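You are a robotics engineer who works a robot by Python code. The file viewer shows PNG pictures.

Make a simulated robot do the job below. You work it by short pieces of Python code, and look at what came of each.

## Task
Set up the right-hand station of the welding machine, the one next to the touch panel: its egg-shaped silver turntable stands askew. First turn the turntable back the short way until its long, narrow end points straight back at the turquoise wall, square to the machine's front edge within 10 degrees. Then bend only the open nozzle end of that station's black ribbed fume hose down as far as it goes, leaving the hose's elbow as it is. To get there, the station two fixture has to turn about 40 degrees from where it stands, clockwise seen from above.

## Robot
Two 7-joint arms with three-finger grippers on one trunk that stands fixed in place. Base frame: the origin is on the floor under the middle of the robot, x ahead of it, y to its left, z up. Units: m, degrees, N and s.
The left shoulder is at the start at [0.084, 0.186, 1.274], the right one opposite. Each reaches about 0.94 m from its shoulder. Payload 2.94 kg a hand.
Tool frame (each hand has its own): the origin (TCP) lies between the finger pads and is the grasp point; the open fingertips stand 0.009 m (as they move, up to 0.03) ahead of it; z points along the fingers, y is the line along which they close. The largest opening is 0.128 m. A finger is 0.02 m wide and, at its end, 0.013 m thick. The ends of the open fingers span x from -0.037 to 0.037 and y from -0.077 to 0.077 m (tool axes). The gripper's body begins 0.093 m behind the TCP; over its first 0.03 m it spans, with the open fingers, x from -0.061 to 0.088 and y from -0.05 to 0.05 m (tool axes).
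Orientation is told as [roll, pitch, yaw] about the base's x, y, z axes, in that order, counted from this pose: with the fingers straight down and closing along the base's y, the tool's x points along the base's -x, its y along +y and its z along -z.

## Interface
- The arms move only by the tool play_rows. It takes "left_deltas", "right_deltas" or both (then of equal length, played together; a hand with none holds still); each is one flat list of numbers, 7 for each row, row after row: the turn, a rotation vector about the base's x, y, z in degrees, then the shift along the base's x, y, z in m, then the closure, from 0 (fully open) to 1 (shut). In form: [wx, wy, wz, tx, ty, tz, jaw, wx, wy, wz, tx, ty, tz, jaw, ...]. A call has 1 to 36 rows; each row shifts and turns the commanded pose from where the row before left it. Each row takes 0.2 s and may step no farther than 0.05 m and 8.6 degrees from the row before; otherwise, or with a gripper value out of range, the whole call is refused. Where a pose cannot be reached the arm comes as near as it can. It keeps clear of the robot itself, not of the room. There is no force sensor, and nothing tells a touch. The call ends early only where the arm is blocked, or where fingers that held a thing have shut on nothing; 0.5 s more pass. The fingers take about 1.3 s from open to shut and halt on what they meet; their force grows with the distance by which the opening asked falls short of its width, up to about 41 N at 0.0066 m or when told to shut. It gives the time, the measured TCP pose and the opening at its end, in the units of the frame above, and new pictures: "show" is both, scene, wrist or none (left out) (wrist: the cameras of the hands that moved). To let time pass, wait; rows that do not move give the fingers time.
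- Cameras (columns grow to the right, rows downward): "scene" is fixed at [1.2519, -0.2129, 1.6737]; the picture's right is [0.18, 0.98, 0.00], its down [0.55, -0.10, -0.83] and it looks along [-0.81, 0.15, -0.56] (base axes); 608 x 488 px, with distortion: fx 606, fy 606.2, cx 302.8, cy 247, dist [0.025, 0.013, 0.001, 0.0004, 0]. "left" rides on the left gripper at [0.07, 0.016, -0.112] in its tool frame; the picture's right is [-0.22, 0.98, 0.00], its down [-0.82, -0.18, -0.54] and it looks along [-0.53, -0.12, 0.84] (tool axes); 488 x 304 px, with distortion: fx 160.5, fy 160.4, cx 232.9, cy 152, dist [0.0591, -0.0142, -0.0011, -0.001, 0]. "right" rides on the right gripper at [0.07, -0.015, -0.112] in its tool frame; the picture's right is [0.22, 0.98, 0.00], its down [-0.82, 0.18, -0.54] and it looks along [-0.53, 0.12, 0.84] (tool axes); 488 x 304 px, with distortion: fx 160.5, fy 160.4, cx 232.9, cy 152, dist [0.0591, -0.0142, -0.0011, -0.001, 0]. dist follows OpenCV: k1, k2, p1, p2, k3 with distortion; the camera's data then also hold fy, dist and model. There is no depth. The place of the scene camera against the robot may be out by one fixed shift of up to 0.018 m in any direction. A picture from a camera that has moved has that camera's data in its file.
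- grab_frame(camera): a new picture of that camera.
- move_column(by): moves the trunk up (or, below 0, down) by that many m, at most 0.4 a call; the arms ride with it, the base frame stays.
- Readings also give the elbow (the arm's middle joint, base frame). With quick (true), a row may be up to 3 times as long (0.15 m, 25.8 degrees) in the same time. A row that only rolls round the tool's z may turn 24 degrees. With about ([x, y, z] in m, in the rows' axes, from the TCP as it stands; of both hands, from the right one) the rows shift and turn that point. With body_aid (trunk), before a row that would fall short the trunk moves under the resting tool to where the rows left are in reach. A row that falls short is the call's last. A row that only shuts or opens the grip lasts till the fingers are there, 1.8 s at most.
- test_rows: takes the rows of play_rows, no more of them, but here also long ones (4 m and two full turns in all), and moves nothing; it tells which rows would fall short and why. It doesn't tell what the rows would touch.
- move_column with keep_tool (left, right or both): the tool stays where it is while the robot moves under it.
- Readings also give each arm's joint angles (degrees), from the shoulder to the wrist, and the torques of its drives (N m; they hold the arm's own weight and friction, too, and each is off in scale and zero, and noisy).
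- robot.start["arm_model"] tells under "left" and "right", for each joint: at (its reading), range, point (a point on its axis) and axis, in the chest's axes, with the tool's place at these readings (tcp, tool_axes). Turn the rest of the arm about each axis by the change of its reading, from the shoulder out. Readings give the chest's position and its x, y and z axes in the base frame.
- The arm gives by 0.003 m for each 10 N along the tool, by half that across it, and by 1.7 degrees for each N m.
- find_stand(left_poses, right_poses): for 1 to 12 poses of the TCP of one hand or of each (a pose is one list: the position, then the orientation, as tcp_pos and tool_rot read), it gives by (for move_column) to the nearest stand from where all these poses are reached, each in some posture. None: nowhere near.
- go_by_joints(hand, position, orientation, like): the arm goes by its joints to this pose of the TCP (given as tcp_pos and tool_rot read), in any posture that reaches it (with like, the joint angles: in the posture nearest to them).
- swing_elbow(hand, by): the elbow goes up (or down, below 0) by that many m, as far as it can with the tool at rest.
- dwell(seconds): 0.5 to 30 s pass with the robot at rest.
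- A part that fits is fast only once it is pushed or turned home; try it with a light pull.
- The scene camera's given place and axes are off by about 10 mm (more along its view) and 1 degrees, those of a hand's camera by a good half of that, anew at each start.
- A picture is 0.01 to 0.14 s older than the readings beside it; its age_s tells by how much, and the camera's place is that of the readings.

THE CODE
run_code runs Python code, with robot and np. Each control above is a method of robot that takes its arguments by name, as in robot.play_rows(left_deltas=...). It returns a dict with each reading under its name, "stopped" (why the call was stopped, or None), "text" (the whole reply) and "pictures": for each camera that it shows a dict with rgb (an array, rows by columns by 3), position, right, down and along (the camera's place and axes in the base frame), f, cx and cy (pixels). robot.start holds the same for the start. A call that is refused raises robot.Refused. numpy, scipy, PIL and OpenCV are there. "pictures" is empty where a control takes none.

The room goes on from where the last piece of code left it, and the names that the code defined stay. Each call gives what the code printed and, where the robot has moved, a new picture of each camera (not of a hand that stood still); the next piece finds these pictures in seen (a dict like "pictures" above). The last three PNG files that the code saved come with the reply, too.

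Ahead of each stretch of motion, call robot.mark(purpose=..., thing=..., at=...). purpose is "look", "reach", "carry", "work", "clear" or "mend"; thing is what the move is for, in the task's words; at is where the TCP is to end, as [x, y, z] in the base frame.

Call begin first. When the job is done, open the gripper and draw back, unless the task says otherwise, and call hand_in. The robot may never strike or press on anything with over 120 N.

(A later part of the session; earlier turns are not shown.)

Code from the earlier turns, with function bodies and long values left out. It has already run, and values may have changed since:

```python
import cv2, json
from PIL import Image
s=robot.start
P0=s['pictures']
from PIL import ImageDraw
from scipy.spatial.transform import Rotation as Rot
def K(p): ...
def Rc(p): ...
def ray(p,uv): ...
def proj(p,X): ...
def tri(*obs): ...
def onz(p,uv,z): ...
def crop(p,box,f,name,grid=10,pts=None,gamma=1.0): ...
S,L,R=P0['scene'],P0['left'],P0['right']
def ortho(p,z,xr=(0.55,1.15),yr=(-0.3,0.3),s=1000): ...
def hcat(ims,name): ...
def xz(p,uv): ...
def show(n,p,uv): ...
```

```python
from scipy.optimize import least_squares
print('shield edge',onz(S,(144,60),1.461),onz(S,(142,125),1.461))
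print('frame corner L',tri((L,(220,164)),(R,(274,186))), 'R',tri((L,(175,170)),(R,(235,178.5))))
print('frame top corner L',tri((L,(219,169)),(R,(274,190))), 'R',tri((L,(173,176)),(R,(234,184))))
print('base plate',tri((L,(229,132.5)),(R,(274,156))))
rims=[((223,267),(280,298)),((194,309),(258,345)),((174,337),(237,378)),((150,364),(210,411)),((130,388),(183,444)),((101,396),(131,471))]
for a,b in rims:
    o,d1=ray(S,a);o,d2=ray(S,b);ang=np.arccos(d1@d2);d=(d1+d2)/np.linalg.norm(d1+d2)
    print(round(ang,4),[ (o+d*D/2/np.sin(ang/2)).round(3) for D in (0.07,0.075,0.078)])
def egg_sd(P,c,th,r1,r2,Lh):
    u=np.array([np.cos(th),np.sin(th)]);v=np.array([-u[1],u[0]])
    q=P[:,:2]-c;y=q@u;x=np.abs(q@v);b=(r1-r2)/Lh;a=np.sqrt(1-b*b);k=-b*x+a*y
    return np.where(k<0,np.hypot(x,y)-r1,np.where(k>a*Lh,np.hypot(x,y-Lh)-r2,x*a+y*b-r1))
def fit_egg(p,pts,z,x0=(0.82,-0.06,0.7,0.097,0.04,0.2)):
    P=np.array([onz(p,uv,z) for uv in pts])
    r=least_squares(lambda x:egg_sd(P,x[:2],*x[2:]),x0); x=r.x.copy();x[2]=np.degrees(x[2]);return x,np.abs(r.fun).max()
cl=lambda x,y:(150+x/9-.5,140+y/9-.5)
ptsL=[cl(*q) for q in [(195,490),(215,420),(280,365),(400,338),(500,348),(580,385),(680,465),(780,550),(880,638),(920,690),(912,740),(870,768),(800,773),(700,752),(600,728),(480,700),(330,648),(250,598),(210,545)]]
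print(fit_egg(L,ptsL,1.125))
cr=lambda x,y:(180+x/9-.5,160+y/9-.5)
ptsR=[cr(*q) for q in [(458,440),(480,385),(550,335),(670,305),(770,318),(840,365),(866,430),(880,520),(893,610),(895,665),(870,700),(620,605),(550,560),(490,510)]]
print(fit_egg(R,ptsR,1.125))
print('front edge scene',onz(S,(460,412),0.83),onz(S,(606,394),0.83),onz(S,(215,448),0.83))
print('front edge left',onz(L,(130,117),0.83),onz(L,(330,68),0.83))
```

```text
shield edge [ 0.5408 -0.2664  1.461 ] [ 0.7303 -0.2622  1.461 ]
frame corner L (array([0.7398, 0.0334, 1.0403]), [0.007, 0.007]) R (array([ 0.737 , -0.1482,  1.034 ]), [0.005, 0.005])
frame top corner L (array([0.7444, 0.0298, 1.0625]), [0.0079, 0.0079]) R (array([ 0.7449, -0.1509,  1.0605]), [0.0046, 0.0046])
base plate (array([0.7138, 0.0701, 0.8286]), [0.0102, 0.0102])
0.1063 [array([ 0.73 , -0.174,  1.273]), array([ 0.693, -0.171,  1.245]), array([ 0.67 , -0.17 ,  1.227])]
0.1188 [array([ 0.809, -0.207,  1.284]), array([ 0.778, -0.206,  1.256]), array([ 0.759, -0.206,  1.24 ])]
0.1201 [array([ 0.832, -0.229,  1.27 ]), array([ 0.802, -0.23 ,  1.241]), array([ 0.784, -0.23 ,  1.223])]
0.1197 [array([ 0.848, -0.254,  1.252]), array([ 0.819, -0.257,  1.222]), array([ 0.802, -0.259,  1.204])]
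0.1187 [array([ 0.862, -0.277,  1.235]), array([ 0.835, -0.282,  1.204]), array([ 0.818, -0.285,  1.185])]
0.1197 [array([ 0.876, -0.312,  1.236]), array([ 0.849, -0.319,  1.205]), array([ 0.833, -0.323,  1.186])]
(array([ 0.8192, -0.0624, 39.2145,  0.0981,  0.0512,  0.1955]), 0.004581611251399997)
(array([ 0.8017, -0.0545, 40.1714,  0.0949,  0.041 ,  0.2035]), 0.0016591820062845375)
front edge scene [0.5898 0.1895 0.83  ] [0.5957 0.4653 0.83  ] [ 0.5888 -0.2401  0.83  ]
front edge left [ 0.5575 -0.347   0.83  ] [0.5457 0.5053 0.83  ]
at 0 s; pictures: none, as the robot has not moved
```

```python
from scipy.spatial.transform import Slerp
from scipy.interpolate import PchipInterpolator
R00=np.diag([-1.,1,-1])
def rot_of(rpy): return Rot.from_euler('xyz',rpy,degrees=True).as_matrix()@R00
def rpy_of(M): return Rot.from_matrix(M@R00.T).as_euler('xyz',degrees=True)
def blade(psi,p,roll=0):
    psi,p=np.radians([psi,p]);z=np.array([np.cos(p)*np.cos(psi),np.cos(p)*np.sin(psi),-np.sin(p)]);x=np.array([-np.sin(psi),np.cos(psi),0])
    return np.stack([x,np.cross(z,x),z],1)@Rot.from_euler('z',roll,degrees=True).as_matrix()
def path(keys):
    # keys: (row index, pos, R, jaw)
    t=[k[0] for k in keys];ts=np.arange(t[0],t[-1]+1)
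    P=PchipInterpolator(t,np.array([k[1] for k in keys],float))(ts)
    Rs=Slerp(t,Rot.from_matrix([k[2] for k in keys]))(ts).as_matrix()
    J=np.interp(ts,t,[k[3] for k in keys]); return list(zip(P,Rs,J))
def rows_of(ps):
    out=[]
    for (p0,r0,_),(p1,r1,j) in zip(ps[:-1],ps[1:]):
        w=Rot.from_matrix(r1@r0.T).as_rotvec(degrees=True);d=np.array(p1)-p0
        assert np.linalg.norm(w)<8.6 and np.linalg.norm(d)<0.05,(w,d)
        out+=[*w,*d,j]
    return [float(x) for x in out]
p0=np.array(s['left_tcp_pos']);r0=rot_of(s['left_tool_rot'])
r1=blade(5,28)
rm=Slerp([0,1],Rot.from_matrix([r0,r1]))
ps=path([(0,p0,r0,0),(4,(0.46,0.14,1.345),rm(4/15).as_matrix(),0.25),(9,(0.50,0.13,1.235),rm(9/15).as_matrix(),0.6),(15,(0.66,0.12,1.16),r1,1)])
for p,r,j in ps:
    ax=[p-r[:,2]*d for d in np.linspace(-0.03,0.24,20)]
    print(p.round(3),(p-r[:,2]*0.238).round(3),'axis to shield',round(min(np.hypot(min(a[0]-0.541,0),a[2]-1.46) for a in ax),3))
t=robot.test_rows(left_deltas=rows_of(ps));print(t)
ps2=ps+path([(0,*ps[-1]),(7,(0.86,0.11,1.11),blade(10,30),1),(14,(0.945,0.045,1.11),blade(-20,30),1)])[1:]
print(robot.test_rows(left_deltas=rows_of(ps2))['text'])
```

```text
[0.466 0.143 1.42 ] [0.466 0.143 1.658] axis to shield 0.075
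[0.462 0.143 1.402] [0.45  0.129 1.64 ] axis to shield 0.082
[0.461 0.142 1.384] [0.434 0.117 1.619] axis to shield 0.088
[0.46  0.141 1.365] [0.418 0.105 1.596] axis to shield 0.097
[0.46  0.14  1.345] [0.402 0.096 1.572] axis to shield 0.107
[0.462 0.139 1.323] [0.388 0.087 1.543] axis to shield 0.118
[0.468 0.137 1.299] [0.378 0.08  1.512] axis to shield 0.13
[0.477 0.134 1.276] [0.371 0.074 1.48 ] axis to shield 0.142
[0.488 0.132 1.253] [0.365 0.071 1.448] axis to shield 0.155
[0.5   0.13  1.235] [0.362 0.069 1.419] axis to shield 0.168
[0.515 0.128 1.219] [0.362 0.07  1.392] axis to shield 0.179
[0.536 0.126 1.205] [0.369 0.073 1.366] axis to shield 0.187
[0.561 0.125 1.191] [0.382 0.077 1.34 ] axis to shield 0.194
[0.591 0.123 1.179] [0.4   0.084 1.315] axis to shield 0.2
[0.624 0.122 1.168] [0.423 0.092 1.292] axis to shield 0.204
[0.66 0.12 1.16] [0.451 0.102 1.272] axis to shield 0.209
{'stopped': None, 'text': 'every row is in reach', 'every row is in reach': '', 'pictures': {}}
left hand would fall short: row 19, 20, 21, 22, 23, 24, 25, 26, 27, 28, 29 (row 19: the arm would meet the robot's body; short by 0.029 m and 1.0 degrees; another posture of the arm reaches the last pose; with body_aid the robot looks for a place from which the rows are in reach)
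at 0 s; pictures: scene
```

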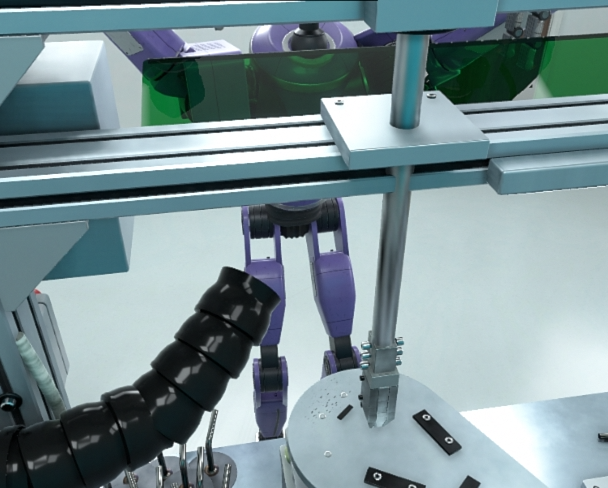

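```python
AM=s['arm_model']
def fk(hand,q,rd=s):
    m=AM[hand];T=np.eye(4);pts=[]
    for i in range(7):
        a=np.array(m['axis'][i]);a/=np.linalg.norm(a);pt=np.array(m['point'][i])
        pts.append(T[:3,:3]@pt+T[:3,3])
        M=Rot.from_rotvec(a*np.radians(q[i]-m['at'][i])).as_matrix();Ti=np.eye(4);Ti[:3,:3]=M;Ti[:3,3]=pt-M@pt;T=T@Ti
    C=np.array(rd['chest axes']).T;c=np.array(rd['chest position'])
    return C@(T[:3,:3]@m['tcp']+T[:3,3])+c, C@T[:3,:3]@np.array(m['tool_axes']).T, np.array(pts)@C.T+c
print(fk('left',s['left_joint angles']))
print(fk('left',[0,0,0,2,0,0,0]))
for psi0,psi1,pp in [(0,-20,30),(-10,-25,30),(-20,-30,30),(-30,-35,25),(-20,-30,20)]:
    r1=blade(psi0,pp);rm=Slerp([0,1],Rot.from_matrix([r0,r1]))
    ps=path([(0,p0,r0,0),(4,(0.46,0.15,1.345),rm(4/15).as_matrix(),0.25),(9,(0.50,0.16,1.235),rm(9/15).as_matrix(),0.6),(16,(0.66,0.16,1.16),r1,1)]) if psi0>-15 else path([(0,p0,r0,0),(5,(0.46,0.15,1.345),rm(4/15).as_matrix(),0.25),(11,(0.50,0.16,1.235),rm(9/15).as_matrix(),0.6),(18,(0.66,0.16,1.16),r1,1)])
    ps2=ps+path([(0,*ps[-1]),(7,(0.86,0.11,1.11),r1,1),(14,(0.945,0.045,1.11),blade(psi1,pp),1)])[1:]
    print(psi0,psi1,pp,len(ps2)-1,robot.test_rows(left_deltas=rows_of(ps2))['text'])
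```

```text
(array([0.4655, 0.1442, 1.4216]), array([[-1.    , -0.0006,  0.0002],
       [-0.0006,  1.    ,  0.    ],
       [-0.0002,  0.0001, -1.    ]]), array([[0.0587, 0.126 , 1.2427],
       [0.083 , 0.1869, 1.2748],
       [0.1417, 0.2538, 1.3381],
       [0.2927, 0.3853, 1.4987],
       [0.3592, 0.3215, 1.5623],
       [0.4654, 0.1442, 1.6597],
       [0.4655, 0.1442, 1.6046]]))
(array([-0.2984,  0.199 ,  0.3743]), array([[-0.9299,  0.0003, -0.3677],
       [ 0.0003,  1.    ,  0.0002],
       [ 0.3677,  0.0001, -0.9299]]), array([[ 0.0587,  0.126 ,  1.2427],
       [ 0.0587,  0.199 ,  1.2427],
       [ 0.015 ,  0.199 ,  1.1426],
       [-0.0582,  0.199 ,  0.8966],
       [-0.1269,  0.1989,  0.8081],
       [-0.211 ,  0.199 ,  0.5956],
       [-0.2312,  0.199 ,  0.5444]]))
0 -20 30 30 left hand would fall short: row 19, 20, 21, 22, 23, 24, 25, 26, 27, 28, 29, 30 (row 19: the arm would meet the robot's body; short by 0.022 m and 0.0 degrees; another posture of the arm reaches the last pose; with body_aid the robot looks for a place from which the rows are in reach)
-10 -25 30 30 left hand would fall short: row 18, 20, 21, 22, 23, 24, 25, 26, 27, 28, 29, 30 (row 18: the arm would meet the robot's body; short by 0.025 m and 0.0 degrees; another posture of the arm reaches the last pose; with body_aid the robot looks for a place from which the rows are in reach)
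-20 -30 30 32 left hand would fall short: row 20, 21, 22, 23, 24, 25, 26, 27, 28, 29, 30, 31, 32 (row 20: the arm would meet the robot's body; short by 0.038 m and 0.0 degrees; another posture of the arm reaches the last pose; with body_aid the robot looks for a place from which the rows are in reach)
-30 -35 25 32 left hand would fall short: row 18, 19, 20, 21, 22, 23, 24, 25, 27, 28, 29, 30, 31, 32 (row 18: the arm would meet the robot's body; short by 0.032 m and 7.0 degrees; another posture of the arm reaches the last pose; with body_aid the robot looks for a place from which the rows are in reach)
-20 -30 20 32 left hand would fall short: row 12, 13, 19, 20, 21, 22, 23, 24, 25, 26, 27, 28, 29, 30, 31, 32 (row 12: joint 4 at its end (1 is at the shoulder); short by 0.014 m and 5.0 degrees; another posture of the arm reaches the last pose; with body_aid the robot looks for a place from which the rows are in reach)
at 0 s; pictures: scene
```

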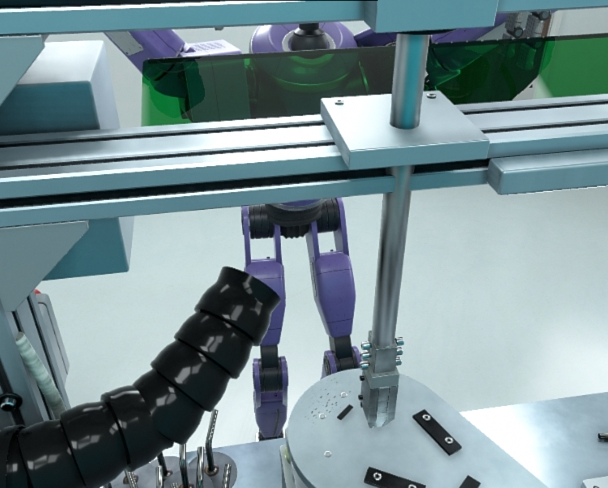

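```python
def ik(hand,p,M,q0,rd=s,elz=None,w=2e-4):
    rg=np.array(AM[hand]['range'],float)
    def f(q):
        a,B,pts=fk(hand,q,rd)
        e=[*(a-p),*(0.3*Rot.from_matrix(B@M.T).as_rotvec()),*(w*np.radians(q-q0)*10)]
        if elz is not None:e.append(0.1*(pts[3][2]-elz))
        return e
    r=least_squares(f,np.clip(q0,rg[:,0]+.01,rg[:,1]-.01),bounds=(rg[:,0],rg[:,1]));return r.x,np.linalg.norm(r.fun[:6])
r1=blade(0,30);rm=Slerp([0,1],Rot.from_matrix([r0,r1]))
ps=path([(0,p0,r0,0),(4,(0.46,0.15,1.345),rm(4/15).as_matrix(),0.25),(9,(0.50,0.16,1.235),rm(9/15).as_matrix(),0.6),(16,(0.66,0.16,1.16),r1,1)])
ps2=ps+path([(0,*ps[-1]),(7,(0.86,0.11,1.11),r1,1),(14,(0.945,0.045,1.11),blade(-20,30),1)])[1:]
q=np.array(s['left_joint angles'])
for i,(p,M,j) in enumerate(ps2):
    q,e=ik('left',p,M,q);print(i,p.round(3),q.round(0),round(e,4),fk('left',q)[2][3].round(3))
print(robot.find_stand(left_poses=[[*map(float,p),*map(float,rpy_of(M))] for p,M,j in ps2[-9:]]))
```

```text
0 [0.466 0.143 1.42 ] [ 154.   71.  -84.   89.  -51.  115. -121.] 0.0 [0.293 0.385 1.498]
1 [0.462 0.145 1.402] [ 153.   72.  -83.   95.  -54.  113. -124.] 0.0 [0.29  0.392 1.494]
2 [0.461 0.146 1.384] [ 153.   73.  -83.  101.  -58.  111. -127.] 0.0 [0.288 0.399 1.49 ]
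3 [0.46  0.148 1.365] [ 152.   75.  -82.  107.  -61.  109. -130.] 0.0 [0.286 0.406 1.485]
4 [0.46  0.15  1.345] [ 151.   76.  -82.  112.  -65.  107. -133.] 0.0 [0.285 0.413 1.479]
5 [0.462 0.152 1.323] [ 149.   77.  -82.  118.  -70.  104. -136.] 0.0 [0.284 0.419 1.473]
6 [0.469 0.155 1.299] [ 147.   78.  -83.  124.  -75.  102. -139.] 0.0 [0.284 0.426 1.464]
7 [0.478 0.157 1.275] [ 145.   79.  -84.  128.  -82.   99. -141.] 0.0 [0.286 0.431 1.455]
8 [0.488 0.159 1.253] [ 143.   80.  -85.  132.  -89.   96. -144.] 0.0 [0.288 0.436 1.446]
9 [0.5   0.16  1.235] [ 141.   80.  -87.  136.  -96.   93. -147.] 0.0 [0.291 0.44  1.438]
10 [0.513 0.16  1.221] [ 138.   80.  -88.  137. -103.   91. -150.] 0.0 [0.294 0.442 1.429]
11 [0.531 0.16  1.207] [ 136.   81.  -90.  138. -110.   88. -153.] 0.0 [0.298 0.445 1.42 ]
12 [0.551 0.16  1.194] [ 133.   81.  -92.  138. -118.   85. -157.] 0.0 [0.301 0.448 1.41 ]
13 [0.575 0.16  1.183] [ 131.   81.  -94.  137. -125.   81. -161.] 0.0 [0.305 0.45  1.4  ]
14 [0.601 0.16  1.173] [ 128.   81.  -96.  135. -133.   76. -165.] 0.0 [0.308 0.452 1.391]
15 [0.629 0.16  1.165] [ 126.   80.  -98.  132. -139.   71. -170.] 0.0 [0.312 0.453 1.382]
16 [0.66 0.16 1.16] [ 127.   79. -103.  127. -145.   63. -172.] 0.0 [0.315 0.449 1.385]
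17 [0.696 0.154 1.149] [ 127.   75. -105.  120. -145.   60. -172.] 0.0 [0.335 0.431 1.382]
18 [0.73  0.147 1.139] [ 126.   71. -106.  113. -145.   56. -172.] 0.0 [0.354 0.412 1.379]
19 [0.762 0.14  1.13 ] [ 126.   67. -108.  106. -145.   53. -172.] 0.0 [0.371 0.392 1.376]
20 [0.792 0.133 1.122] [ 126.   63. -110.   99. -144.   49. -172.] 0.0 [0.386 0.371 1.373]
21 [0.818 0.126 1.116] [ 126.   58. -112.   93. -142.   46. -172.] 0.0 [0.399 0.349 1.372]
22 [0.841 0.118 1.111] [ 127.   54. -115.   87. -140.   42. -172.] 0.0 [0.409 0.326 1.371]
23 [0.86 0.11 1.11] [ 128.   51. -118.   81. -138.   39. -172.] 0.0 [0.418 0.304 1.372]
24 [0.877 0.102 1.11 ] [ 130.   48. -123.   76. -136.   32. -172.] 0.0 [0.422 0.285 1.378]
25 [0.893 0.093 1.11 ] [ 131.   44. -128.   71. -133.   25. -172.] 0.0 [0.426 0.264 1.381]
26 [0.907 0.084 1.11 ] [ 132.   40. -134.   66. -129.   17. -172.] 0.0 [0.43  0.242 1.381]
27 [0.92  0.075 1.11 ] [ 133.   36. -140.   60. -125.   10. -172.] 0.0 [0.434 0.218 1.379]
28 [0.931 0.065 1.11 ] [ 133.   32. -147.   55. -120.    3. -172.] 0.0003 [0.437 0.196 1.374]
29 [0.939 0.055 1.11 ] [ 131.   31. -147.   51. -164.   -2. -129.] 0.002 [0.441 0.191 1.36 ]
30 [0.945 0.045 1.11 ] [ 129.   30. -145.   46. -164.   -6. -132.] 0.0 [0.444 0.188 1.347]
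{'stopped': None, 'text': 'by: -0.1', 'by': -0.1, 'pictures': {}}
at 0 s; pictures: scene
```

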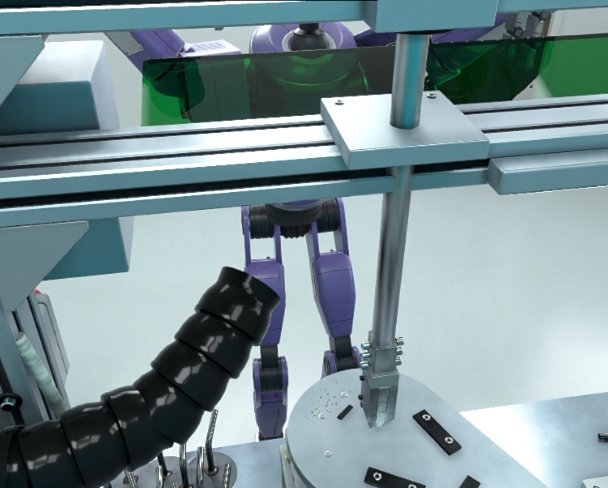

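```python
def top(psi,p): return blade(psi,p,90)
print(top(0,30), blade(0,90,-90).round(2))
def epath(keys):
    # keys: (row,pos,(psi,pitch,roll),jaw)
    t=[k[0] for k in keys];ts=np.arange(t[0],t[-1]+1)
    P=PchipInterpolator(t,np.array([k[1] for k in keys],float))(ts)
    A=np.array([k[2] for k in keys],float);A=np.stack([np.interp(ts,t,A[:,i]) for i in range(3)],1)
    J=np.interp(ts,t,[k[3] for k in keys]); return [(p,blade(*a),j) for p,a,j in zip(P,A,J)]
for endroll in (-270,):
    ps=epath([(0,p0,(0,90,-90),0),(4,(0.44,0.15,1.34),(0,70,-113),0.3),(10,(0.48,0.16,1.26),(0,45,-156),0.7),(17,(0.58,0.16,1.20),(-3,35,-213),1),(24,(0.70,0.15,1.17),(-5,35,-270),1)])
    ps[0]=(p0,r0,0)
    ps2=ps+epath([(0,ps[-1][0],(-5,35,90),1),(5,(0.84,0.095,1.135),(-5,35,90),1),(12,(0.93,0.035,1.135),(-35,35,90),1)])[1:]
    q=np.array(s['left_joint angles'])
    for i,(p,M,j) in enumerate(ps2):
        q,e=ik('left',p,M,q);print(i,p.round(3),q.round(0),round(e,4),fk('left',q)[2][3].round(3))
    print(robot.test_rows(left_deltas=rows_of(ps2))['text'])
    print(robot.find_stand(left_poses=[[*map(float,p),*map(float,rpy_of(M))] for p,M,j in ps2[-9:]]))
```

```text
[[ 0.5    0.     0.866]
 [ 0.    -1.     0.   ]
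 [ 0.866  0.    -0.5  ]] [[-1.  0.  0.]
 [ 0.  1.  0.]
 [-0.  0. -1.]]
0 [0.466 0.143 1.42 ] [ 154.   71.  -84.   89.  -51.  115. -121.] 0.0 [0.293 0.385 1.498]
1 [0.455 0.145 1.398] [ 154.   75.  -84.   98.  -53.  109. -112.] 0.0 [0.278 0.407 1.492]
2 [0.447 0.147 1.377] [ 155.   79.  -84.  107.  -56.  104. -104.] 0.0 [0.264 0.425 1.484]
3 [0.442 0.148 1.357] [155.  82. -84. 114. -60. 100. -96.] 0.0 [0.252 0.44  1.477]
4 [0.44 0.15 1.34] [155.  85. -85. 121. -64.  96. -87.] 0.0 [0.241 0.452 1.47 ]
5 [0.442 0.152 1.324] [155.  87. -86. 126. -68.  93. -78.] 0.0 [0.234 0.461 1.463]
6 [0.446 0.154 1.31 ] [154.  89. -86. 130. -73.  89. -69.] 0.0 [0.229 0.469 1.456]
7 [0.453 0.156 1.296] [153.  90. -87. 134. -78.  87. -59.] 0.0 [0.225 0.475 1.449]
8 [0.462 0.158 1.283] [152.  91. -88. 138. -85.  84. -50.] 0.0 [0.223 0.48  1.442]
9 [0.471 0.159 1.271] [150.  92. -89. 141. -91.  82. -40.] 0.0 [0.222 0.484 1.436]
10 [0.48 0.16 1.26] [147.  93. -90. 144. -99.  80. -29.] 0.0004 [0.225 0.486 1.43 ]
11 [0.49 0.16 1.25] [ 170.   90. -120.  144. -104.   70.  -18.] 0.0009 [0.202 0.474 1.467]
12 [0.503 0.16  1.24 ] [ 170.   89. -123.  144. -109.   67.   -8.] 0.0004 [0.207 0.47  1.47 ]
13 [0.517 0.16  1.23 ] [ 167.   89. -124.  144. -114.   66.    2.] 0.0 [0.215 0.468 1.466]
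14 [0.532 0.16  1.222] [ 163.   88. -124.  143. -118.   64.   11.] 0.0 [0.225 0.466 1.462]
15 [0.548 0.16  1.213] [ 160.   87. -123.  141. -123.   63.   21.] 0.0 [0.234 0.464 1.458]
16 [0.564 0.16  1.206] [ 156.   86. -122.  140. -127.   62.   30.] 0.0 [0.244 0.462 1.452]
17 [0.58 0.16 1.2 ] [ 153.   85. -121.  138. -131.   61.   39.] 0.0 [0.253 0.461 1.446]
18 [0.596 0.16  1.194] [ 150.   84. -120.  136. -132.   59.   46.] 0.0 [0.262 0.458 1.442]
19 [0.612 0.159 1.189] [ 147.   83. -119.  133. -133.   58.   54.] 0.0 [0.272 0.454 1.438]
20 [0.629 0.158 1.184] [ 145.   82. -117.  130. -133.   56.   61.] 0.0 [0.281 0.45  1.434]
21 [0.646 0.156 1.18 ] [ 142.   81. -116.  127. -134.   55.   68.] 0.0 [0.291 0.445 1.429]
22 [0.664 0.154 1.176] [ 140.   79. -114.  124. -134.   53.   75.] 0.0 [0.301 0.44  1.423]
23 [0.682 0.152 1.173] [ 137.   78. -112.  120. -133.   52.   81.] 0.0 [0.311 0.435 1.418]
24 [0.7  0.15 1.17] [ 135.   76. -111.  117. -133.   51.   88.] 0.0 [0.321 0.429 1.412]
25 [0.734 0.138 1.16 ] [ 133.   71. -110.  110. -133.   48.   87.] 0.0 [0.344 0.408 1.406]
26 [0.765 0.127 1.151] [ 131.   67. -110.  103. -132.   46.   86.] 0.0 [0.365 0.386 1.399]
27 [0.794 0.116 1.143] [ 130.   62. -110.   96. -130.   43.   85.] 0.0 [0.382 0.365 1.391]
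28 [0.819 0.105 1.137] [ 129.   58. -110.   89. -128.   41.   82.] 0.0 [0.396 0.344 1.384]
29 [0.84  0.095 1.135] [ 128.   55. -110.   84. -126.   39.   80.] 0.0 [0.407 0.326 1.378]
30 [0.858 0.085 1.135] [ 127.   53. -110.   78. -121.   34.   72.] 0.0 [0.413 0.317 1.373]
31 [0.875 0.076 1.135] [ 126.   51. -110.   73. -113.   28.   62.] 0.0 [0.419 0.307 1.366]
32 [0.89  0.067 1.135] [ 124.   49. -108.   67. -102.   25.   46.] 0.0 [0.425 0.298 1.353]
33 [0.904 0.058 1.135] [ 120.   47. -101.   60.  -91.   25.   28.] 0.0 [0.432 0.292 1.331]
34 [0.915 0.05  1.135] [116.  45. -93.  53. -81.  28.  10.] 0.0 [0.439 0.283 1.307]
35 [0.924 0.042 1.135] [113.  42. -85.  45. -74.  32.  -7.] 0.0 [0.444 0.269 1.287]
36 [0.93  0.035 1.135] [111.  38. -78.  37. -68.  36. -21.] 0.0 [0.449 0.249 1.273]
left hand would fall short: row 24, 27, 28, 29, 30, 31, 32, 33, 34, 35, 36 (row 24: the arm would meet the robot's body; short by 0.009 m and 4.0 degrees; another posture of the arm reaches the last pose; with body_aid the robot looks for a place from which the rows are in reach)
{'stopped': None, 'text': 'by: None', 'by': None, 'pictures': {}}
at 0 s; pictures: scene
```

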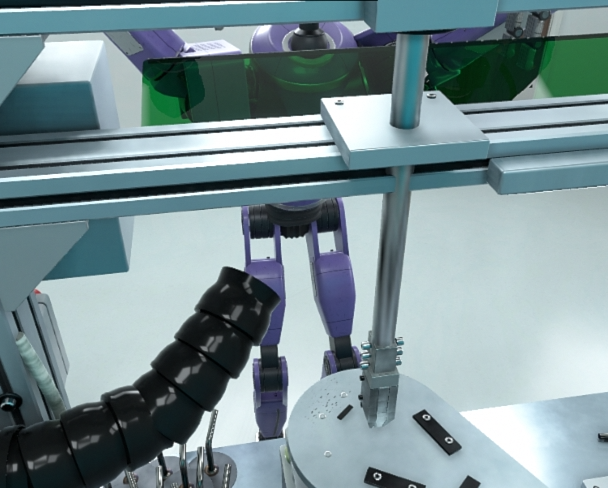

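```python
def pose(p,M): return [*map(float,p),*map(float,rpy_of(M))]
for i in (17,24,29,32,34,35,36):
    print(i,robot.find_stand(left_poses=[pose(*ps2[i][:2])])['text'])
def long_rows(ps):
    out=[]
    for (p0_,r0_,_),(p1,r1,j) in zip(ps[:-1],ps[1:]):
        out+=[*Rot.from_matrix(r1@r0_.T).as_rotvec(degrees=True),*(np.array(p1)-p0_),j]
    return [float(x) for x in out]
for name,keys in {
 'noroll':[((0.47,0.15,1.28),(0,60,-90)),((0.62,0.15,1.18),(0,35,-90)),((0.85,0.1,1.135),(0,30,-90))],
 'wide':[((0.47,0.22,1.28),(0,60,-130)),((0.62,0.3,1.18),(0,35,-200)),((0.75,0.25,1.15),(0,30,-270)),((0.85,0.1,1.135),(0,30,-270))],
 'low':[((0.47,0.15,1.2),(0,70,-130)),((0.58,0.15,1.05),(0,35,-200)),((0.72,0.15,1.1),(0,30,-270)),((0.85,0.1,1.135),(0,30,-270))],
 'r180':[((0.47,0.15,1.28),(0,60,-120)),((0.62,0.15,1.18),(0,35,-180)),((0.85,0.1,1.135),(0,30,-180))],
 'r225':[((0.47,0.15,1.28),(0,60,-130)),((0.62,0.15,1.18),(0,35,-200)),((0.85,0.1,1.135),(0,30,-225))],
 'flat':[((0.47,0.15,1.28),(0,60,-130)),((0.62,0.15,1.18),(0,25,-200)),((0.85,0.1,1.135),(0,10,-270))],
}.items():
    pp=[(p0,r0,0)]+[(np.array(a),blade(*b),1) for a,b in keys]
    print(name,robot.test_rows(left_deltas=long_rows(pp))['text'])
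```

```text
17 by: 0.0
24 by: 0.0
29 by: 0.0
32 by: -0.1
34 by: -0.1
35 by: -0.1
36 by: None
noroll left hand would fall short: row 3 (row 3: the arm would meet the robot's body; short by 0.095 m and 2.0 degrees; another posture of the arm reaches the last pose; with body_aid the robot looks for a place from which the rows are in reach)
wide left hand would fall short: row 3, 4 (row 3: the arm would meet the robot's body; short by 0.078 m and 38.0 degrees; another posture of the arm reaches the last pose; with body_aid the robot looks for a place from which the rows are in reach)
low left hand would fall short: row 2, 3, 4 (row 2: the arm would meet the robot's body; short by 0.076 m and 32.0 degrees; another posture of the arm reaches the last pose; with body_aid the robot looks for a place from which the rows are in reach)
r180 left hand would fall short: row 3 (row 3: the arm would meet the robot's body; short by 0.083 m and 2.0 degrees; another posture of the arm reaches the last pose; with body_aid the robot looks for a place from which the rows are in reach)
r225 left hand would fall short: row 3 (row 3: the arm would meet the robot's body; short by 0.13 m and 14.0 degrees; another posture of the arm reaches the last pose; with body_aid the robot looks for a place from which the rows are in reach)
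flat left hand would fall short: row 2, 3 (row 2: the arm would meet the robot's body; short by 0.013 m and 5.0 degrees; another posture of the arm reaches the last pose; with body_aid the robot looks for a place from which the rows are in reach)
at 0 s; pictures: scene
```

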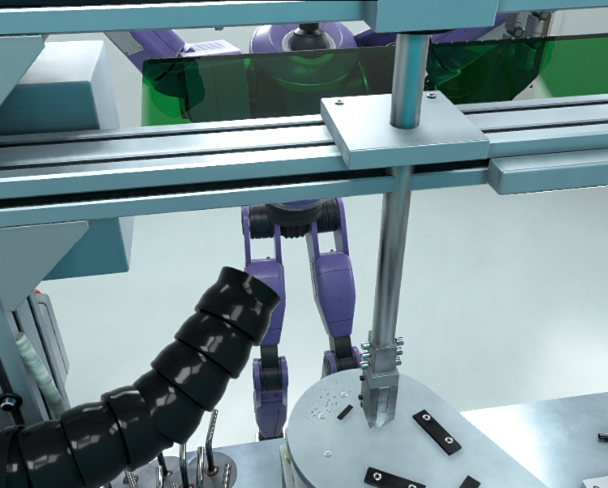

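```python
def hand_pts():
    P=[]
    for x in (-0.037,0.037):
        for y in (-0.085,0,0.085):
            for z in (0.03,-0.03,-0.06):P.append((x,y,z))
    for x in (-0.061,0,0.09):
        for y in (-0.055,0,0.055):
            for z in (-0.093,-0.12,-0.15,-0.18):P.append((x,y,z))
    for a in np.arange(0,6.28,0.785):
        for z in (-0.2,-0.24,-0.28):P.append((0.055*np.cos(a),0.055*np.sin(a),z))
    return np.array(P)
HP=hand_pts()
def boxd(P,lo,hi):
    d=np.maximum(np.array(lo)-P,P-np.array(hi)); return (np.linalg.norm(np.maximum(d,0),axis=1)+np.minimum(d.max(1),0)).min()
SH=((0.541,-0.266,1.452),(0.8,1,1.468))
q0=np.array(s['left_joint angles'])
for name,M,seed in [('A',blade(-10,25),[70,50,-50,120,0,-50,0]),('B',top(-10,25),[70,50,-50,120,-140,50,90]),('B2',top(-10,25),[70,50,-50,120,0,-50,-70])]:
  for elz in (1.1,1.2):
    q1,e=ik('left',np.array([0.63,0.15,1.18]),M,np.array(seed,float),elz=elz)
    print(name,elz,q1.round(0),round(e,4),fk('left',q1)[2][3])
    for u in np.linspace(0,1,9):
        p,B,pts=fk('left',q0+(q1-q0)*u); print('   ',p.round(3),B[:,2].round(2),pts[5].round(3),round(boxd(HP@B.T+p,*SH),3))
```

```text
A 1.1 [ 60.  58. -16. 133.  31. -83. -41.] 0.0 [0.3011 0.4489 1.1017]
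    [0.466 0.144 1.422] [ 0.  0. -1.] [0.465 0.144 1.66 ] 0.038
    [0.465 0.02  1.385] [-0.09 -0.43 -0.9 ] [0.487 0.121 1.599] 0.007
    [ 0.448 -0.077  1.398] [-0.21 -0.77 -0.6 ] [0.498 0.107 1.54 ] 0.002
    [ 0.452 -0.127  1.444] [-0.2  -0.97 -0.17] [0.5   0.103 1.485] -0.007
    [ 0.495 -0.125  1.486] [ 0.01 -0.98  0.22] [0.494 0.107 1.435] -0.005
    [ 0.567 -0.082  1.485] [ 0.36 -0.84  0.4 ] [0.483 0.119 1.389] -0.005
    [ 0.635 -0.013  1.422] [ 0.71 -0.63  0.31] [0.466 0.137 1.349] -0.003
    [0.663 0.068 1.31 ] [ 0.92 -0.39 -0.01] [0.444 0.161 1.312] 0.049
    [0.63 0.15 1.18] [ 0.89 -0.16 -0.42] [0.418 0.187 1.281] 0.15
A 1.2 [ 70.  74. -33. 133.  34. -73. -25.] 0.0 [0.2922 0.4905 1.2007]
    [0.466 0.144 1.422] [ 0.  0. -1.] [0.465 0.144 1.66 ] 0.038
    [0.467 0.04  1.385] [-0.08 -0.41 -0.91] [0.488 0.137 1.601] 0.006
    [ 0.459 -0.044  1.391] [-0.17 -0.75 -0.64] [0.5   0.135 1.543] -0.008
    [ 0.469 -0.09   1.425] [-0.14 -0.95 -0.27] [0.503 0.137 1.489] -0.007
    [ 0.51  -0.094  1.455] [ 0.05 -1.    0.07] [0.498 0.143 1.438] -0.008
    [ 0.574 -0.062  1.449] [ 0.37 -0.9   0.25] [0.486 0.151 1.391] -0.002
    [ 0.633 -0.004  1.394] [ 0.69 -0.7   0.19] [0.468 0.162 1.349] 0.001
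    [0.658 0.07  1.295] [ 0.9  -0.44 -0.07] [0.445 0.175 1.312] 0.061
    [0.63 0.15 1.18] [ 0.89 -0.16 -0.42] [0.418 0.187 1.281] 0.15
B 1.1 [  60.   58.  -16.  133. -149.   83.   49.] 0.0 [0.3012 0.449  1.1019]
    [0.466 0.144 1.422] [ 0.  0. -1.] [0.465 0.144 1.66 ] 0.038
    [0.51  0.133 1.363] [ 0.1   0.05 -0.99] [0.487 0.121 1.599] -0.007
    [0.548 0.121 1.308] [ 0.21  0.06 -0.98] [0.498 0.108 1.54 ] -0.007
    [0.578 0.108 1.26 ] [ 0.33  0.02 -0.94] [0.499 0.103 1.485] -0.005
    [0.601 0.098 1.222] [ 0.45 -0.04 -0.89] [0.494 0.107 1.435] 0.0
    [0.618 0.092 1.195] [ 0.57 -0.11 -0.81] [0.483 0.119 1.389] 0.034
    [0.629 0.097 1.18 ] [ 0.69 -0.17 -0.71] [0.466 0.137 1.349] 0.073
    [0.634 0.116 1.176] [ 0.8  -0.19 -0.58] [0.444 0.161 1.313] 0.088
    [0.63 0.15 1.18] [ 0.89 -0.16 -0.42] [0.418 0.187 1.281] 0.117
B 1.2 [  70.   74.  -33.  133. -146.   73.   65.] 0.0 [0.2922 0.4904 1.2008]
    [0.466 0.144 1.422] [ 0.  0. -1.] [0.465 0.144 1.66 ] 0.038
    [0.513 0.146 1.364] [ 0.11  0.04 -0.99] [0.487 0.137 1.601] -0.004
    [0.554 0.147 1.312] [ 0.23  0.05 -0.97] [0.5   0.135 1.543] -0.003
    [0.587 0.148 1.266] [ 0.35  0.05 -0.93] [0.503 0.137 1.489] -0.006
    [0.613 0.149 1.229] [ 0.48  0.02 -0.88] [0.498 0.143 1.438] -0.002
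    [0.631 0.148 1.202] [ 0.61 -0.01 -0.79] [0.486 0.151 1.391] 0.032
    [0.64  0.148 1.185] [ 0.72 -0.06 -0.69] [0.468 0.162 1.349] 0.069
    [0.64  0.149 1.178] [ 0.82 -0.11 -0.57] [0.445 0.175 1.312] 0.087
    [0.63 0.15 1.18] [ 0.89 -0.16 -0.42] [0.418 0.187 1.281] 0.117
B2 1.1 [  60.   58.  -16.  133.   31.  -83. -131.] 0.0 [0.3011 0.4492 1.1021]
    [0.466 0.144 1.422] [ 0.  0. -1.] [0.465 0.144 1.66 ] 0.038
    [0.465 0.02  1.385] [-0.09 -0.43 -0.9 ] [0.487 0.121 1.599] -0.001
    [ 0.448 -0.077  1.398] [-0.21 -0.77 -0.6 ] [0.498 0.108 1.54 ] -0.005
    [ 0.452 -0.126  1.444] [-0.2  -0.97 -0.17] [0.5   0.103 1.485] -0.004
    [ 0.495 -0.125  1.486] [ 0.01 -0.98  0.21] [0.494 0.107 1.435] -0.005
    [ 0.567 -0.082  1.484] [ 0.36 -0.84  0.4 ] [0.483 0.119 1.389] -0.004
    [ 0.635 -0.013  1.422] [ 0.71 -0.63  0.31] [0.466 0.137 1.349] -0.005
    [0.663 0.068 1.31 ] [ 0.92 -0.39 -0.01] [0.444 0.161 1.312] 0.046
    [0.63 0.15 1.18] [ 0.89 -0.16 -0.42] [0.418 0.187 1.281] 0.117
B2 1.2 [  70.   74.  -33.  133.   34.  -72. -115.] 0.0 [0.2921 0.4906 1.2011]
    [0.466 0.144 1.422] [ 0.  0. -1.] [0.465 0.144 1.66 ] 0.038
    [0.467 0.04  1.385] [-0.08 -0.41 -0.91] [0.488 0.137 1.601] -0.0
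    [ 0.459 -0.044  1.391] [-0.17 -0.75 -0.64] [0.5   0.135 1.543] -0.004
    [ 0.469 -0.09   1.425] [-0.14 -0.95 -0.27] [0.503 0.137 1.489] -0.006
    [ 0.51  -0.094  1.455] [ 0.05 -1.    0.07] [0.498 0.143 1.438] -0.008
    [ 0.574 -0.062  1.449] [ 0.37 -0.9   0.24] [0.486 0.152 1.391] -0.008
    [ 0.633 -0.004  1.394] [ 0.69 -0.7   0.19] [0.468 0.162 1.349] -0.007
    [0.658 0.07  1.295] [ 0.9  -0.44 -0.07] [0.445 0.175 1.312] 0.053
    [0.63 0.15 1.18] [ 0.89 -0.16 -0.42] [0.418 0.187 1.281] 0.117
at 0 s; pictures: none, as the robot has not moved
```

```python
N=23
def wpath(keys):
    # like epath, but keys give the wrist point
    return [(p+M[:,2]*0.238,M,j) for p,M,j in epath(keys)]
ps=wpath([(0,p0-r0[:,2]*0.238,(0,90,-90),0),(7,(0.41,0.155,1.54),(-3.6,71.7,-145),0.4),(15,(0.395,0.175,1.40),(-7.8,50.9,-207.4),0.8),(23,(0.425,0.195,1.305),(-12,30,-270),1)])
ps[0]=(p0,r0,0)
q=q0
for p,M,j in ps:
    q,e=ik('left',p,M,q);print(p.round(3),q.round(0),round(boxd(HP@M.T+p,*SH),3))
print(robot.test_rows(left_deltas=rows_of(ps))['text'])
```

```text
[0.466 0.143 1.42 ] [ 154.   71.  -84.   89.  -51.  115. -121.] 0.038
[0.466 0.144 1.404] [ 154.   73.  -85.   94.  -52.  111. -113.] 0.03
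[0.467 0.146 1.388] [ 154.   75.  -86.   98.  -54.  107. -105.] 0.021
[0.468 0.147 1.372] [154.  77. -87. 103. -56. 104. -97.] 0.011
[0.47  0.148 1.357] [154.  79. -88. 107. -58. 100. -89.] 0.009
[0.474 0.149 1.342] [154.  80. -89. 110. -61.  97. -80.] 0.009
[0.478 0.15  1.328] [154.  82. -90. 114. -64.  94. -72.] 0.015
[0.485 0.15  1.314] [153.  83. -91. 116. -67.  90. -64.] 0.017
[0.492 0.151 1.3  ] [152.  84. -92. 119. -70.  87. -55.] 0.022
[0.499 0.152 1.286] [151.  85. -93. 122. -74.  84. -47.] 0.033
[0.506 0.152 1.272] [150.  86. -94. 124. -77.  81. -38.] 0.041
[0.513 0.153 1.258] [149.  87. -95. 127. -82.  78. -29.] 0.054
[0.52  0.154 1.245] [148.  88. -96. 129. -86.  75. -20.] 0.069
[0.528 0.154 1.234] [146.  89. -97. 131. -91.  72. -11.] 0.068
[0.536 0.155 1.224] [144.  89. -97. 132. -96.  70.  -1.] 0.065
[0.544 0.155 1.215] [ 142.   90.  -98.  133. -100.   67.    8.] 0.062
[0.552 0.155 1.208] [ 140.   90.  -98.  134. -105.   65.   18.] 0.061
[0.562 0.154 1.202] [ 138.   90.  -98.  135. -110.   63.   27.] 0.062
[0.571 0.154 1.197] [ 136.   90.  -98.  135. -115.   61.   37.] 0.064
[0.582 0.154 1.193] [ 133.   90.  -98.  135. -120.   60.   46.] 0.067
[0.593 0.153 1.19 ] [ 131.   90.  -97.  135. -125.   58.   56.] 0.073
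[0.604 0.153 1.187] [ 128.   89.  -96.  134. -130.   57.   65.] 0.08
[0.615 0.153 1.186] [ 125.   89.  -95.  134. -135.   55.   74.] 0.089
[0.627 0.152 1.186] [ 122.   89.  -94.  133. -140.   54.   84.] 0.099
every row is in reach
at 0 s; pictures: scene
```

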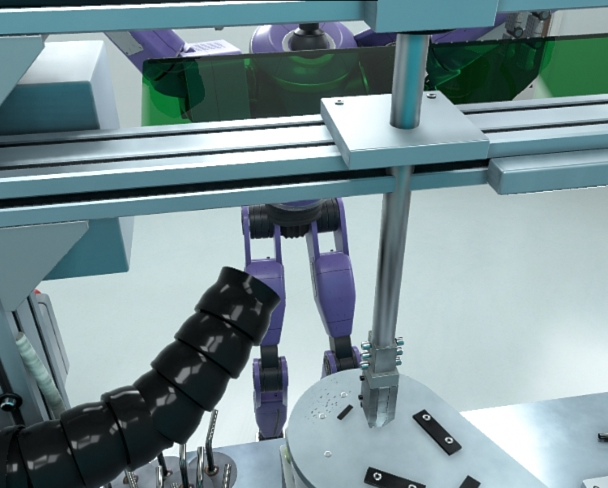

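```python
ps=wpath([(0,p0-r0[:,2]*0.238,(0,90,-90),0),(7,(0.365,0.16,1.55),(-3.6,71.7,-145),0.5),(15,(0.375,0.175,1.405),(-7.8,50.9,-207.4),1),(23,(0.425,0.195,1.30),(-12,30,-270),1)])
ps[0]=(p0,r0,0)
cl_=[round(boxd(HP@M.T+p,*SH),3) for p,M,j in ps];print(cl_)
t=robot.test_rows(left_deltas=rows_of(ps))['text'];print(t)
if min(cl_)>0.03 and t.startswith('every'):
    robot.mark(purpose='reach',thing='egg-shaped silver turntable',at=[float(x) for x in ps[-1][0]])
    rd=robot.play_rows(left_deltas=rows_of(ps));print(rd['text']);Lcmd=ps[-1]
```

```text
[0.038, 0.041, 0.039, 0.042, 0.047, 0.052, 0.054, 0.055, 0.057, 0.062, 0.068, 0.078, 0.088, 0.084, 0.079, 0.076, 0.072, 0.07, 0.07, 0.072, 0.076, 0.083, 0.092, 0.104]
left hand would fall short: row 22 (row 22: the arm would meet the robot's body; short by 0.007 m and 4.0 degrees; another posture of the arm reaches the last pose; with body_aid the robot looks for a place from which the rows are in reach)
at 0 s; pictures: scene
```

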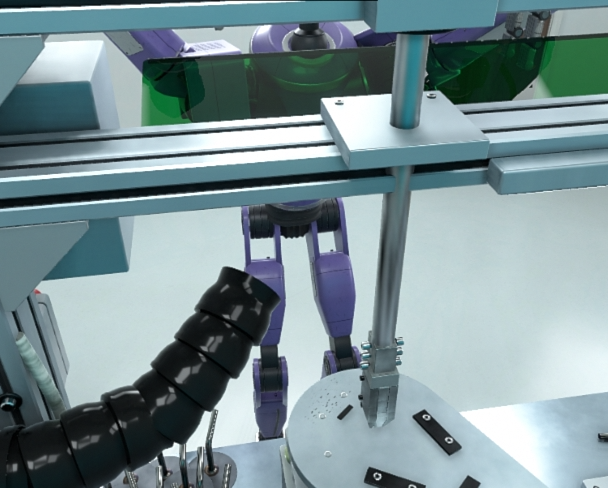

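```python
ps=ps[:19]
t=robot.test_rows(left_deltas=rows_of(ps))['text'];print(t)
if t.startswith('every'):
    robot.mark(purpose='reach',thing='egg-shaped silver turntable',at=[float(x) for x in ps[-1][0]])
    rd=robot.play_rows(left_deltas=rows_of(ps));print(rd['text']);Lcmd=ps[-1]
```

```text
every row is in reach
t: 1.9
left_tcp_pos: [0.43, 0.1529, 1.3439]
left_tool_rot: [-10.6, -10.5, 42.6]
left_finger_gap: 0.0565
left_joint angles: [155.5, 85.0, -85.5, 118.0, -58.9, 98.0, -70.7]
left_joint torques: [13.2, -3.24, 7.45, -7.04, -0.23, -0.09, -0.02]
left_elbow: [0.2433, 0.451, 1.4683]
right_tcp_pos: [0.3312, -0.2479, 1.4549]
right_tool_rot: [0.0, -0.1, 0.0]
right_finger_gap: 0.1282
right_joint angles: [32.4, 140.1, 34.1, 93.8, -31.1, 115.1, -140.0]
right_joint torques: [7.83, 8.53, 5.18, -7.43, 0.05, -0.16, -0.13]
right_elbow: [0.0955, -0.4216, 1.5261]
left joints allow a turn about the tool's z of: [0.0, -240.0]
trunk travel left (down, up): [-0.456, 0.091]
chest position: [0.0402, 0.0001, 1.2509]
chest axes: [[0.9167, 0.0001, -0.3995], [0.0, 1.0, 0.0002], [0.3995, -0.0002, 0.9167]]
stopped in row 8 (left hand): the arm was blocked (arm near the robot's body); the commanded pose is now the measured one
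at 2 s; pictures: scene, left
```

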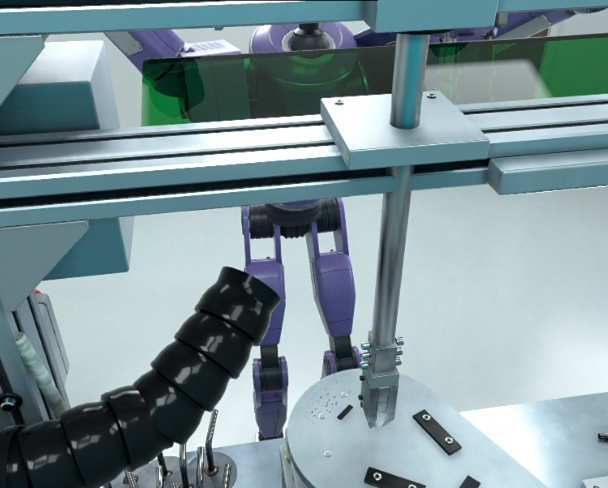

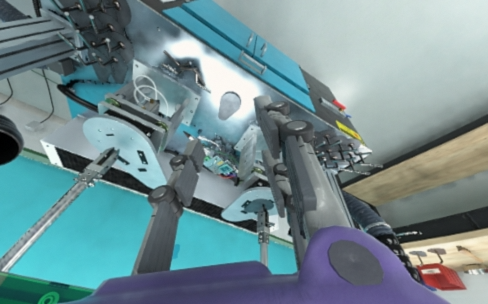

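```python
L1=seen['left']
q0=np.array(rd['left_joint angles'])
for tp,M in [((0.63,0.15,1.18),top(-10,28)),((0.68,0.15,1.17),top(-10,28))]:
  for elz in (1.15,):
    q1,e=ik('left',np.array(tp),M,np.array([70,50,-50,120,-140,50,90.]),elz=elz)
    print(elz,q1.round(0),round(e,4),fk('left',q1)[2][3])
    for u in np.linspace(0,1,11):
        p,B,pts=fk('left',q0+(q1-q0)*u); print('   ',p.round(3),B[:,2].round(2),pts[5].round(3),round(boxd(HP@B.T+p,*SH),3))
im=Image.fromarray(L1['rgb'].astype(np.uint8));im.resize((1464,912),Image.LANCZOS).save('a.png')
crop(L1,(60,70,200,200),8,'b.png')
```

```text
1.15 [  65.   65.  -22.  132. -144.   80.   55.] 0.0 [0.3038 0.4693 1.1514]
    [0.43  0.155 1.344] [ 0.26 -0.02 -0.97] [0.369 0.158 1.574] 0.053
    [0.463 0.147 1.321] [ 0.33  0.   -0.94] [0.385 0.146 1.546] 0.036
    [0.494 0.138 1.299] [ 0.4   0.   -0.92] [0.398 0.137 1.517] 0.028
    [0.521 0.128 1.277] [ 0.47 -0.01 -0.88] [0.409 0.131 1.487] 0.03
    [0.545 0.118 1.257] [ 0.53 -0.05 -0.84] [0.418 0.129 1.458] 0.043
    [0.565 0.109 1.238] [ 0.59 -0.09 -0.8 ] [0.424 0.13  1.429] 0.041
    [0.583 0.104 1.222] [ 0.65 -0.13 -0.75] [0.428 0.135 1.4  ] 0.038
    [0.599 0.104 1.209] [ 0.71 -0.16 -0.69] [0.43  0.143 1.372] 0.045
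    [0.612 0.111 1.198] [ 0.76 -0.18 -0.62] [0.43  0.154 1.345] 0.06
    [0.623 0.126 1.188] [ 0.82 -0.18 -0.55] [0.428 0.169 1.318] 0.081
    [0.63 0.15 1.18] [ 0.87 -0.15 -0.47] [0.423 0.186 1.292] 0.109
1.15 [  68.   63.  -27.  122. -145.   74.   52.] 0.0 [0.3186 0.4568 1.1514]
    [0.43  0.155 1.344] [ 0.26 -0.02 -0.97] [0.369 0.158 1.574] 0.053
    [0.468 0.145 1.324] [ 0.33 -0.01 -0.94] [0.389 0.147 1.549] 0.031
    [0.504 0.135 1.305] [ 0.41 -0.01 -0.91] [0.406 0.138 1.522] 0.018
    [0.536 0.124 1.285] [ 0.48 -0.04 -0.88] [0.422 0.133 1.494] 0.016
    [0.565 0.113 1.266] [ 0.54 -0.07 -0.84] [0.436 0.13  1.465] 0.024
    [0.591 0.104 1.247] [ 0.6  -0.11 -0.79] [0.447 0.131 1.435] 0.016
    [0.615 0.1   1.23 ] [ 0.66 -0.15 -0.73] [0.457 0.135 1.405] 0.025
    [0.635 0.1   1.214] [ 0.72 -0.18 -0.67] [0.465 0.143 1.375] 0.04
    [0.653 0.108 1.199] [ 0.77 -0.19 -0.61] [0.47  0.154 1.344] 0.06
    [0.669 0.124 1.185] [ 0.82 -0.19 -0.54] [0.473 0.168 1.313] 0.086
    [0.68 0.15 1.17] [ 0.87 -0.15 -0.47] [0.473 0.186 1.282] 0.118
at 2 s; pictures: a.png, b.png
```

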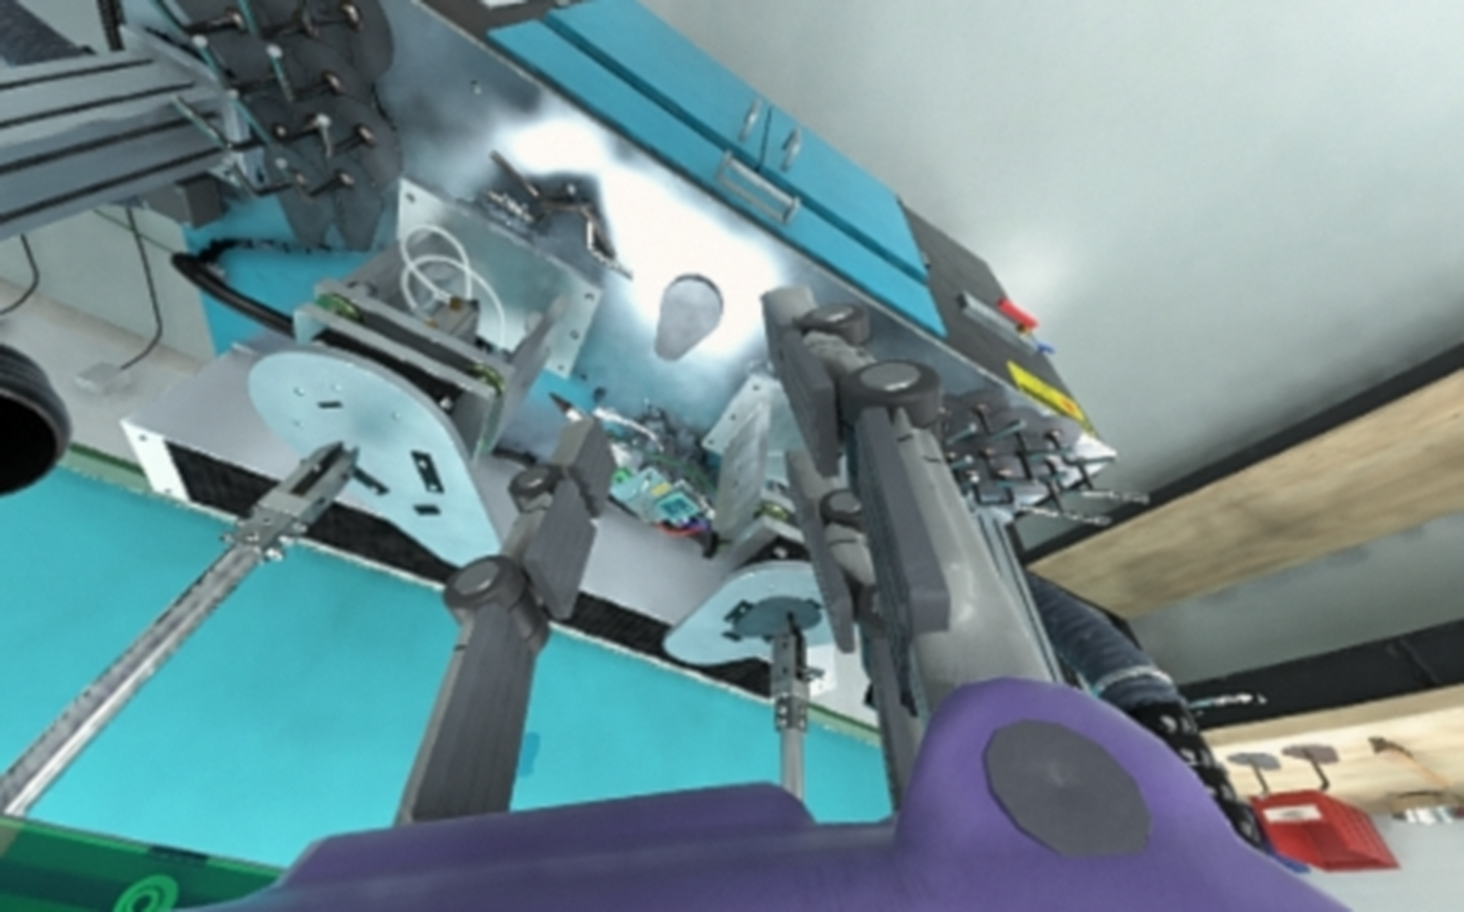

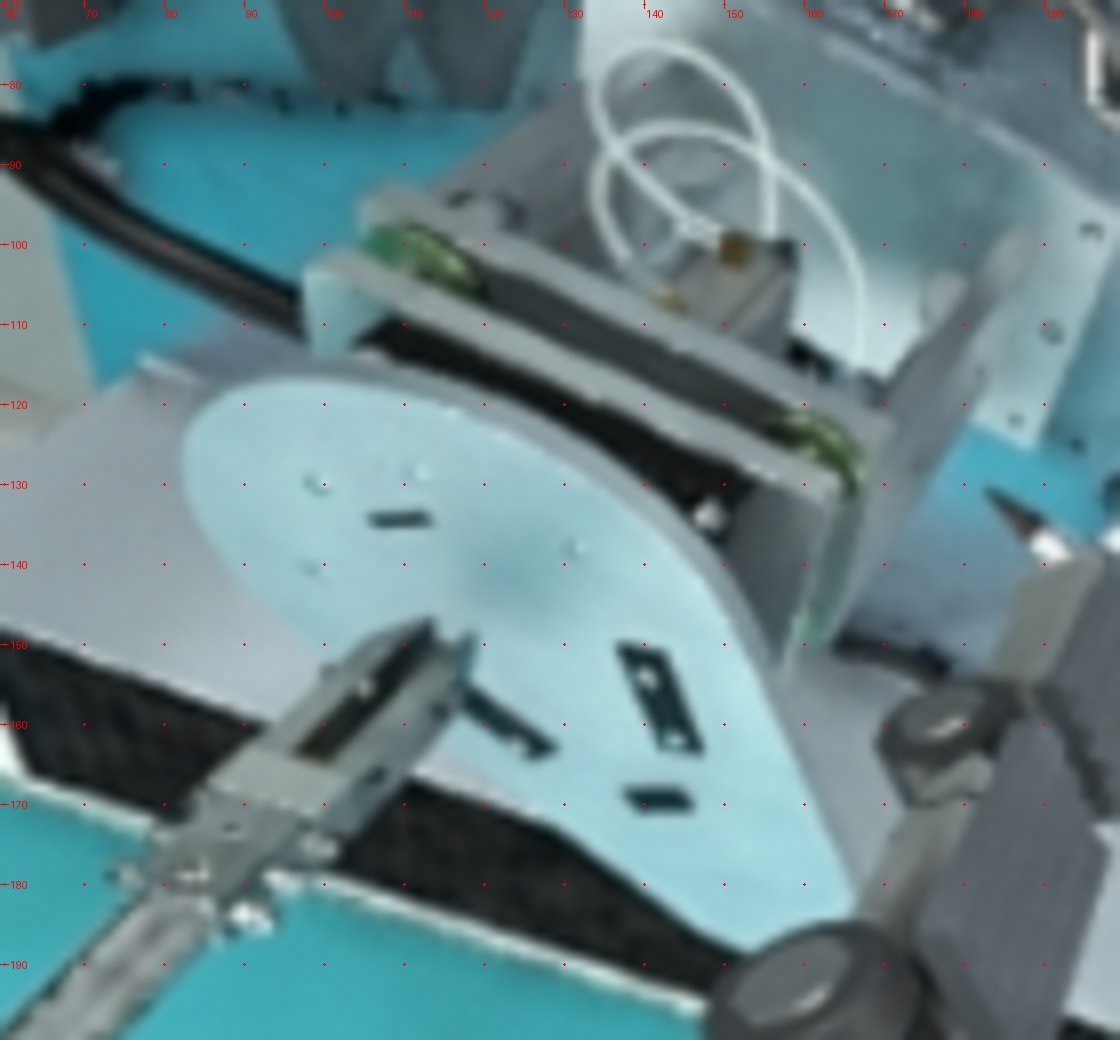

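```python
def angs(M):
    z=M[:,2];psi=np.degrees(np.arctan2(z[1],z[0]));p=np.degrees(-np.arcsin(z[2]))
    D=blade(psi,p).T@M;return psi,p,np.degrees(np.arctan2(D[1,0],D[0,0]))
pc=np.array(rd['left_tcp_pos']);rc=rot_of(rd['left_tool_rot']);print(angs(rc))
for name,keys in {'a':[(8,(0.385,0.18,1.41),(-7.8,50.9,-198),1),(17,(0.425,0.195,1.30),(-12,30,-270),1)],
  'b':[(8,(0.385,0.21,1.41),(-10,50.9,-198),1),(17,(0.44,0.22,1.29),(-15,30,-270),1)],
  'c':[(8,(0.39,0.16,1.41),(-5,50.9,-198),1),(17,(0.44,0.17,1.29),(-8,30,-270),1)]}.items():
    ps=wpath([(0,pc-rc[:,2]*0.238,angs(rc),0.6)]+keys);ps[0]=(pc,rc,0.6)
    print(name,min(round(boxd(HP@M.T+p,*SH),3) for p,M,j in ps),robot.test_rows(left_deltas=rows_of(ps))['text'])
    q=q0;qq=[]
    for p,M,j in ps: q,e=ik('left',p,M,q);qq.append(q.round(0))
    print(np.array(qq)[::3])
```

```text
(-3.161465973651751, 75.12228248178637, -134.78469883200924)
a 0.051 every row is in reach
[[ 156.   85.  -85.  118.  -59.   98.  -70.]
 [ 151.   89.  -90.  127.  -72.   86.  -47.]
 [ 146.   91.  -93.  132.  -88.   75.  -21.]
 [ 140.   91.  -95.  135. -103.   67.    7.]
 [ 132.   91.  -95.  136. -118.   61.   36.]
 [ 125.   90.  -93.  134. -132.   57.   65.]]
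b 0.052 left hand would fall short: row 16 (row 16: the arm would meet the robot's body; short by 0.009 m and 5.0 degrees; another posture of the arm reaches the last pose; with body_aid the robot looks for a place from which the rows are in reach)
[[ 156.   85.  -85.  118.  -59.   98.  -70.]
 [ 151.   91.  -90.  127.  -72.   86.  -50.]
 [ 145.   95.  -93.  132.  -87.   75.  -27.]
 [ 139.   96.  -96.  135. -102.   64.   -1.]
 [ 132.   95.  -97.  135. -117.   56.   29.]
 [ 123.   93.  -95.  132. -132.   50.   59.]]
c 0.051 every row is in reach
[[ 156.   85.  -85.  118.  -59.   98.  -70.]
 [ 151.   87.  -90.  126.  -73.   86.  -45.]
 [ 146.   88.  -93.  131.  -88.   76.  -17.]
 [ 140.   87.  -95.  134. -105.   69.   13.]
 [ 132.   86.  -95.  134. -120.   65.   42.]
 [ 124.   84.  -93.  132. -134.   62.   70.]]
at 2 s; pictures: scene
```

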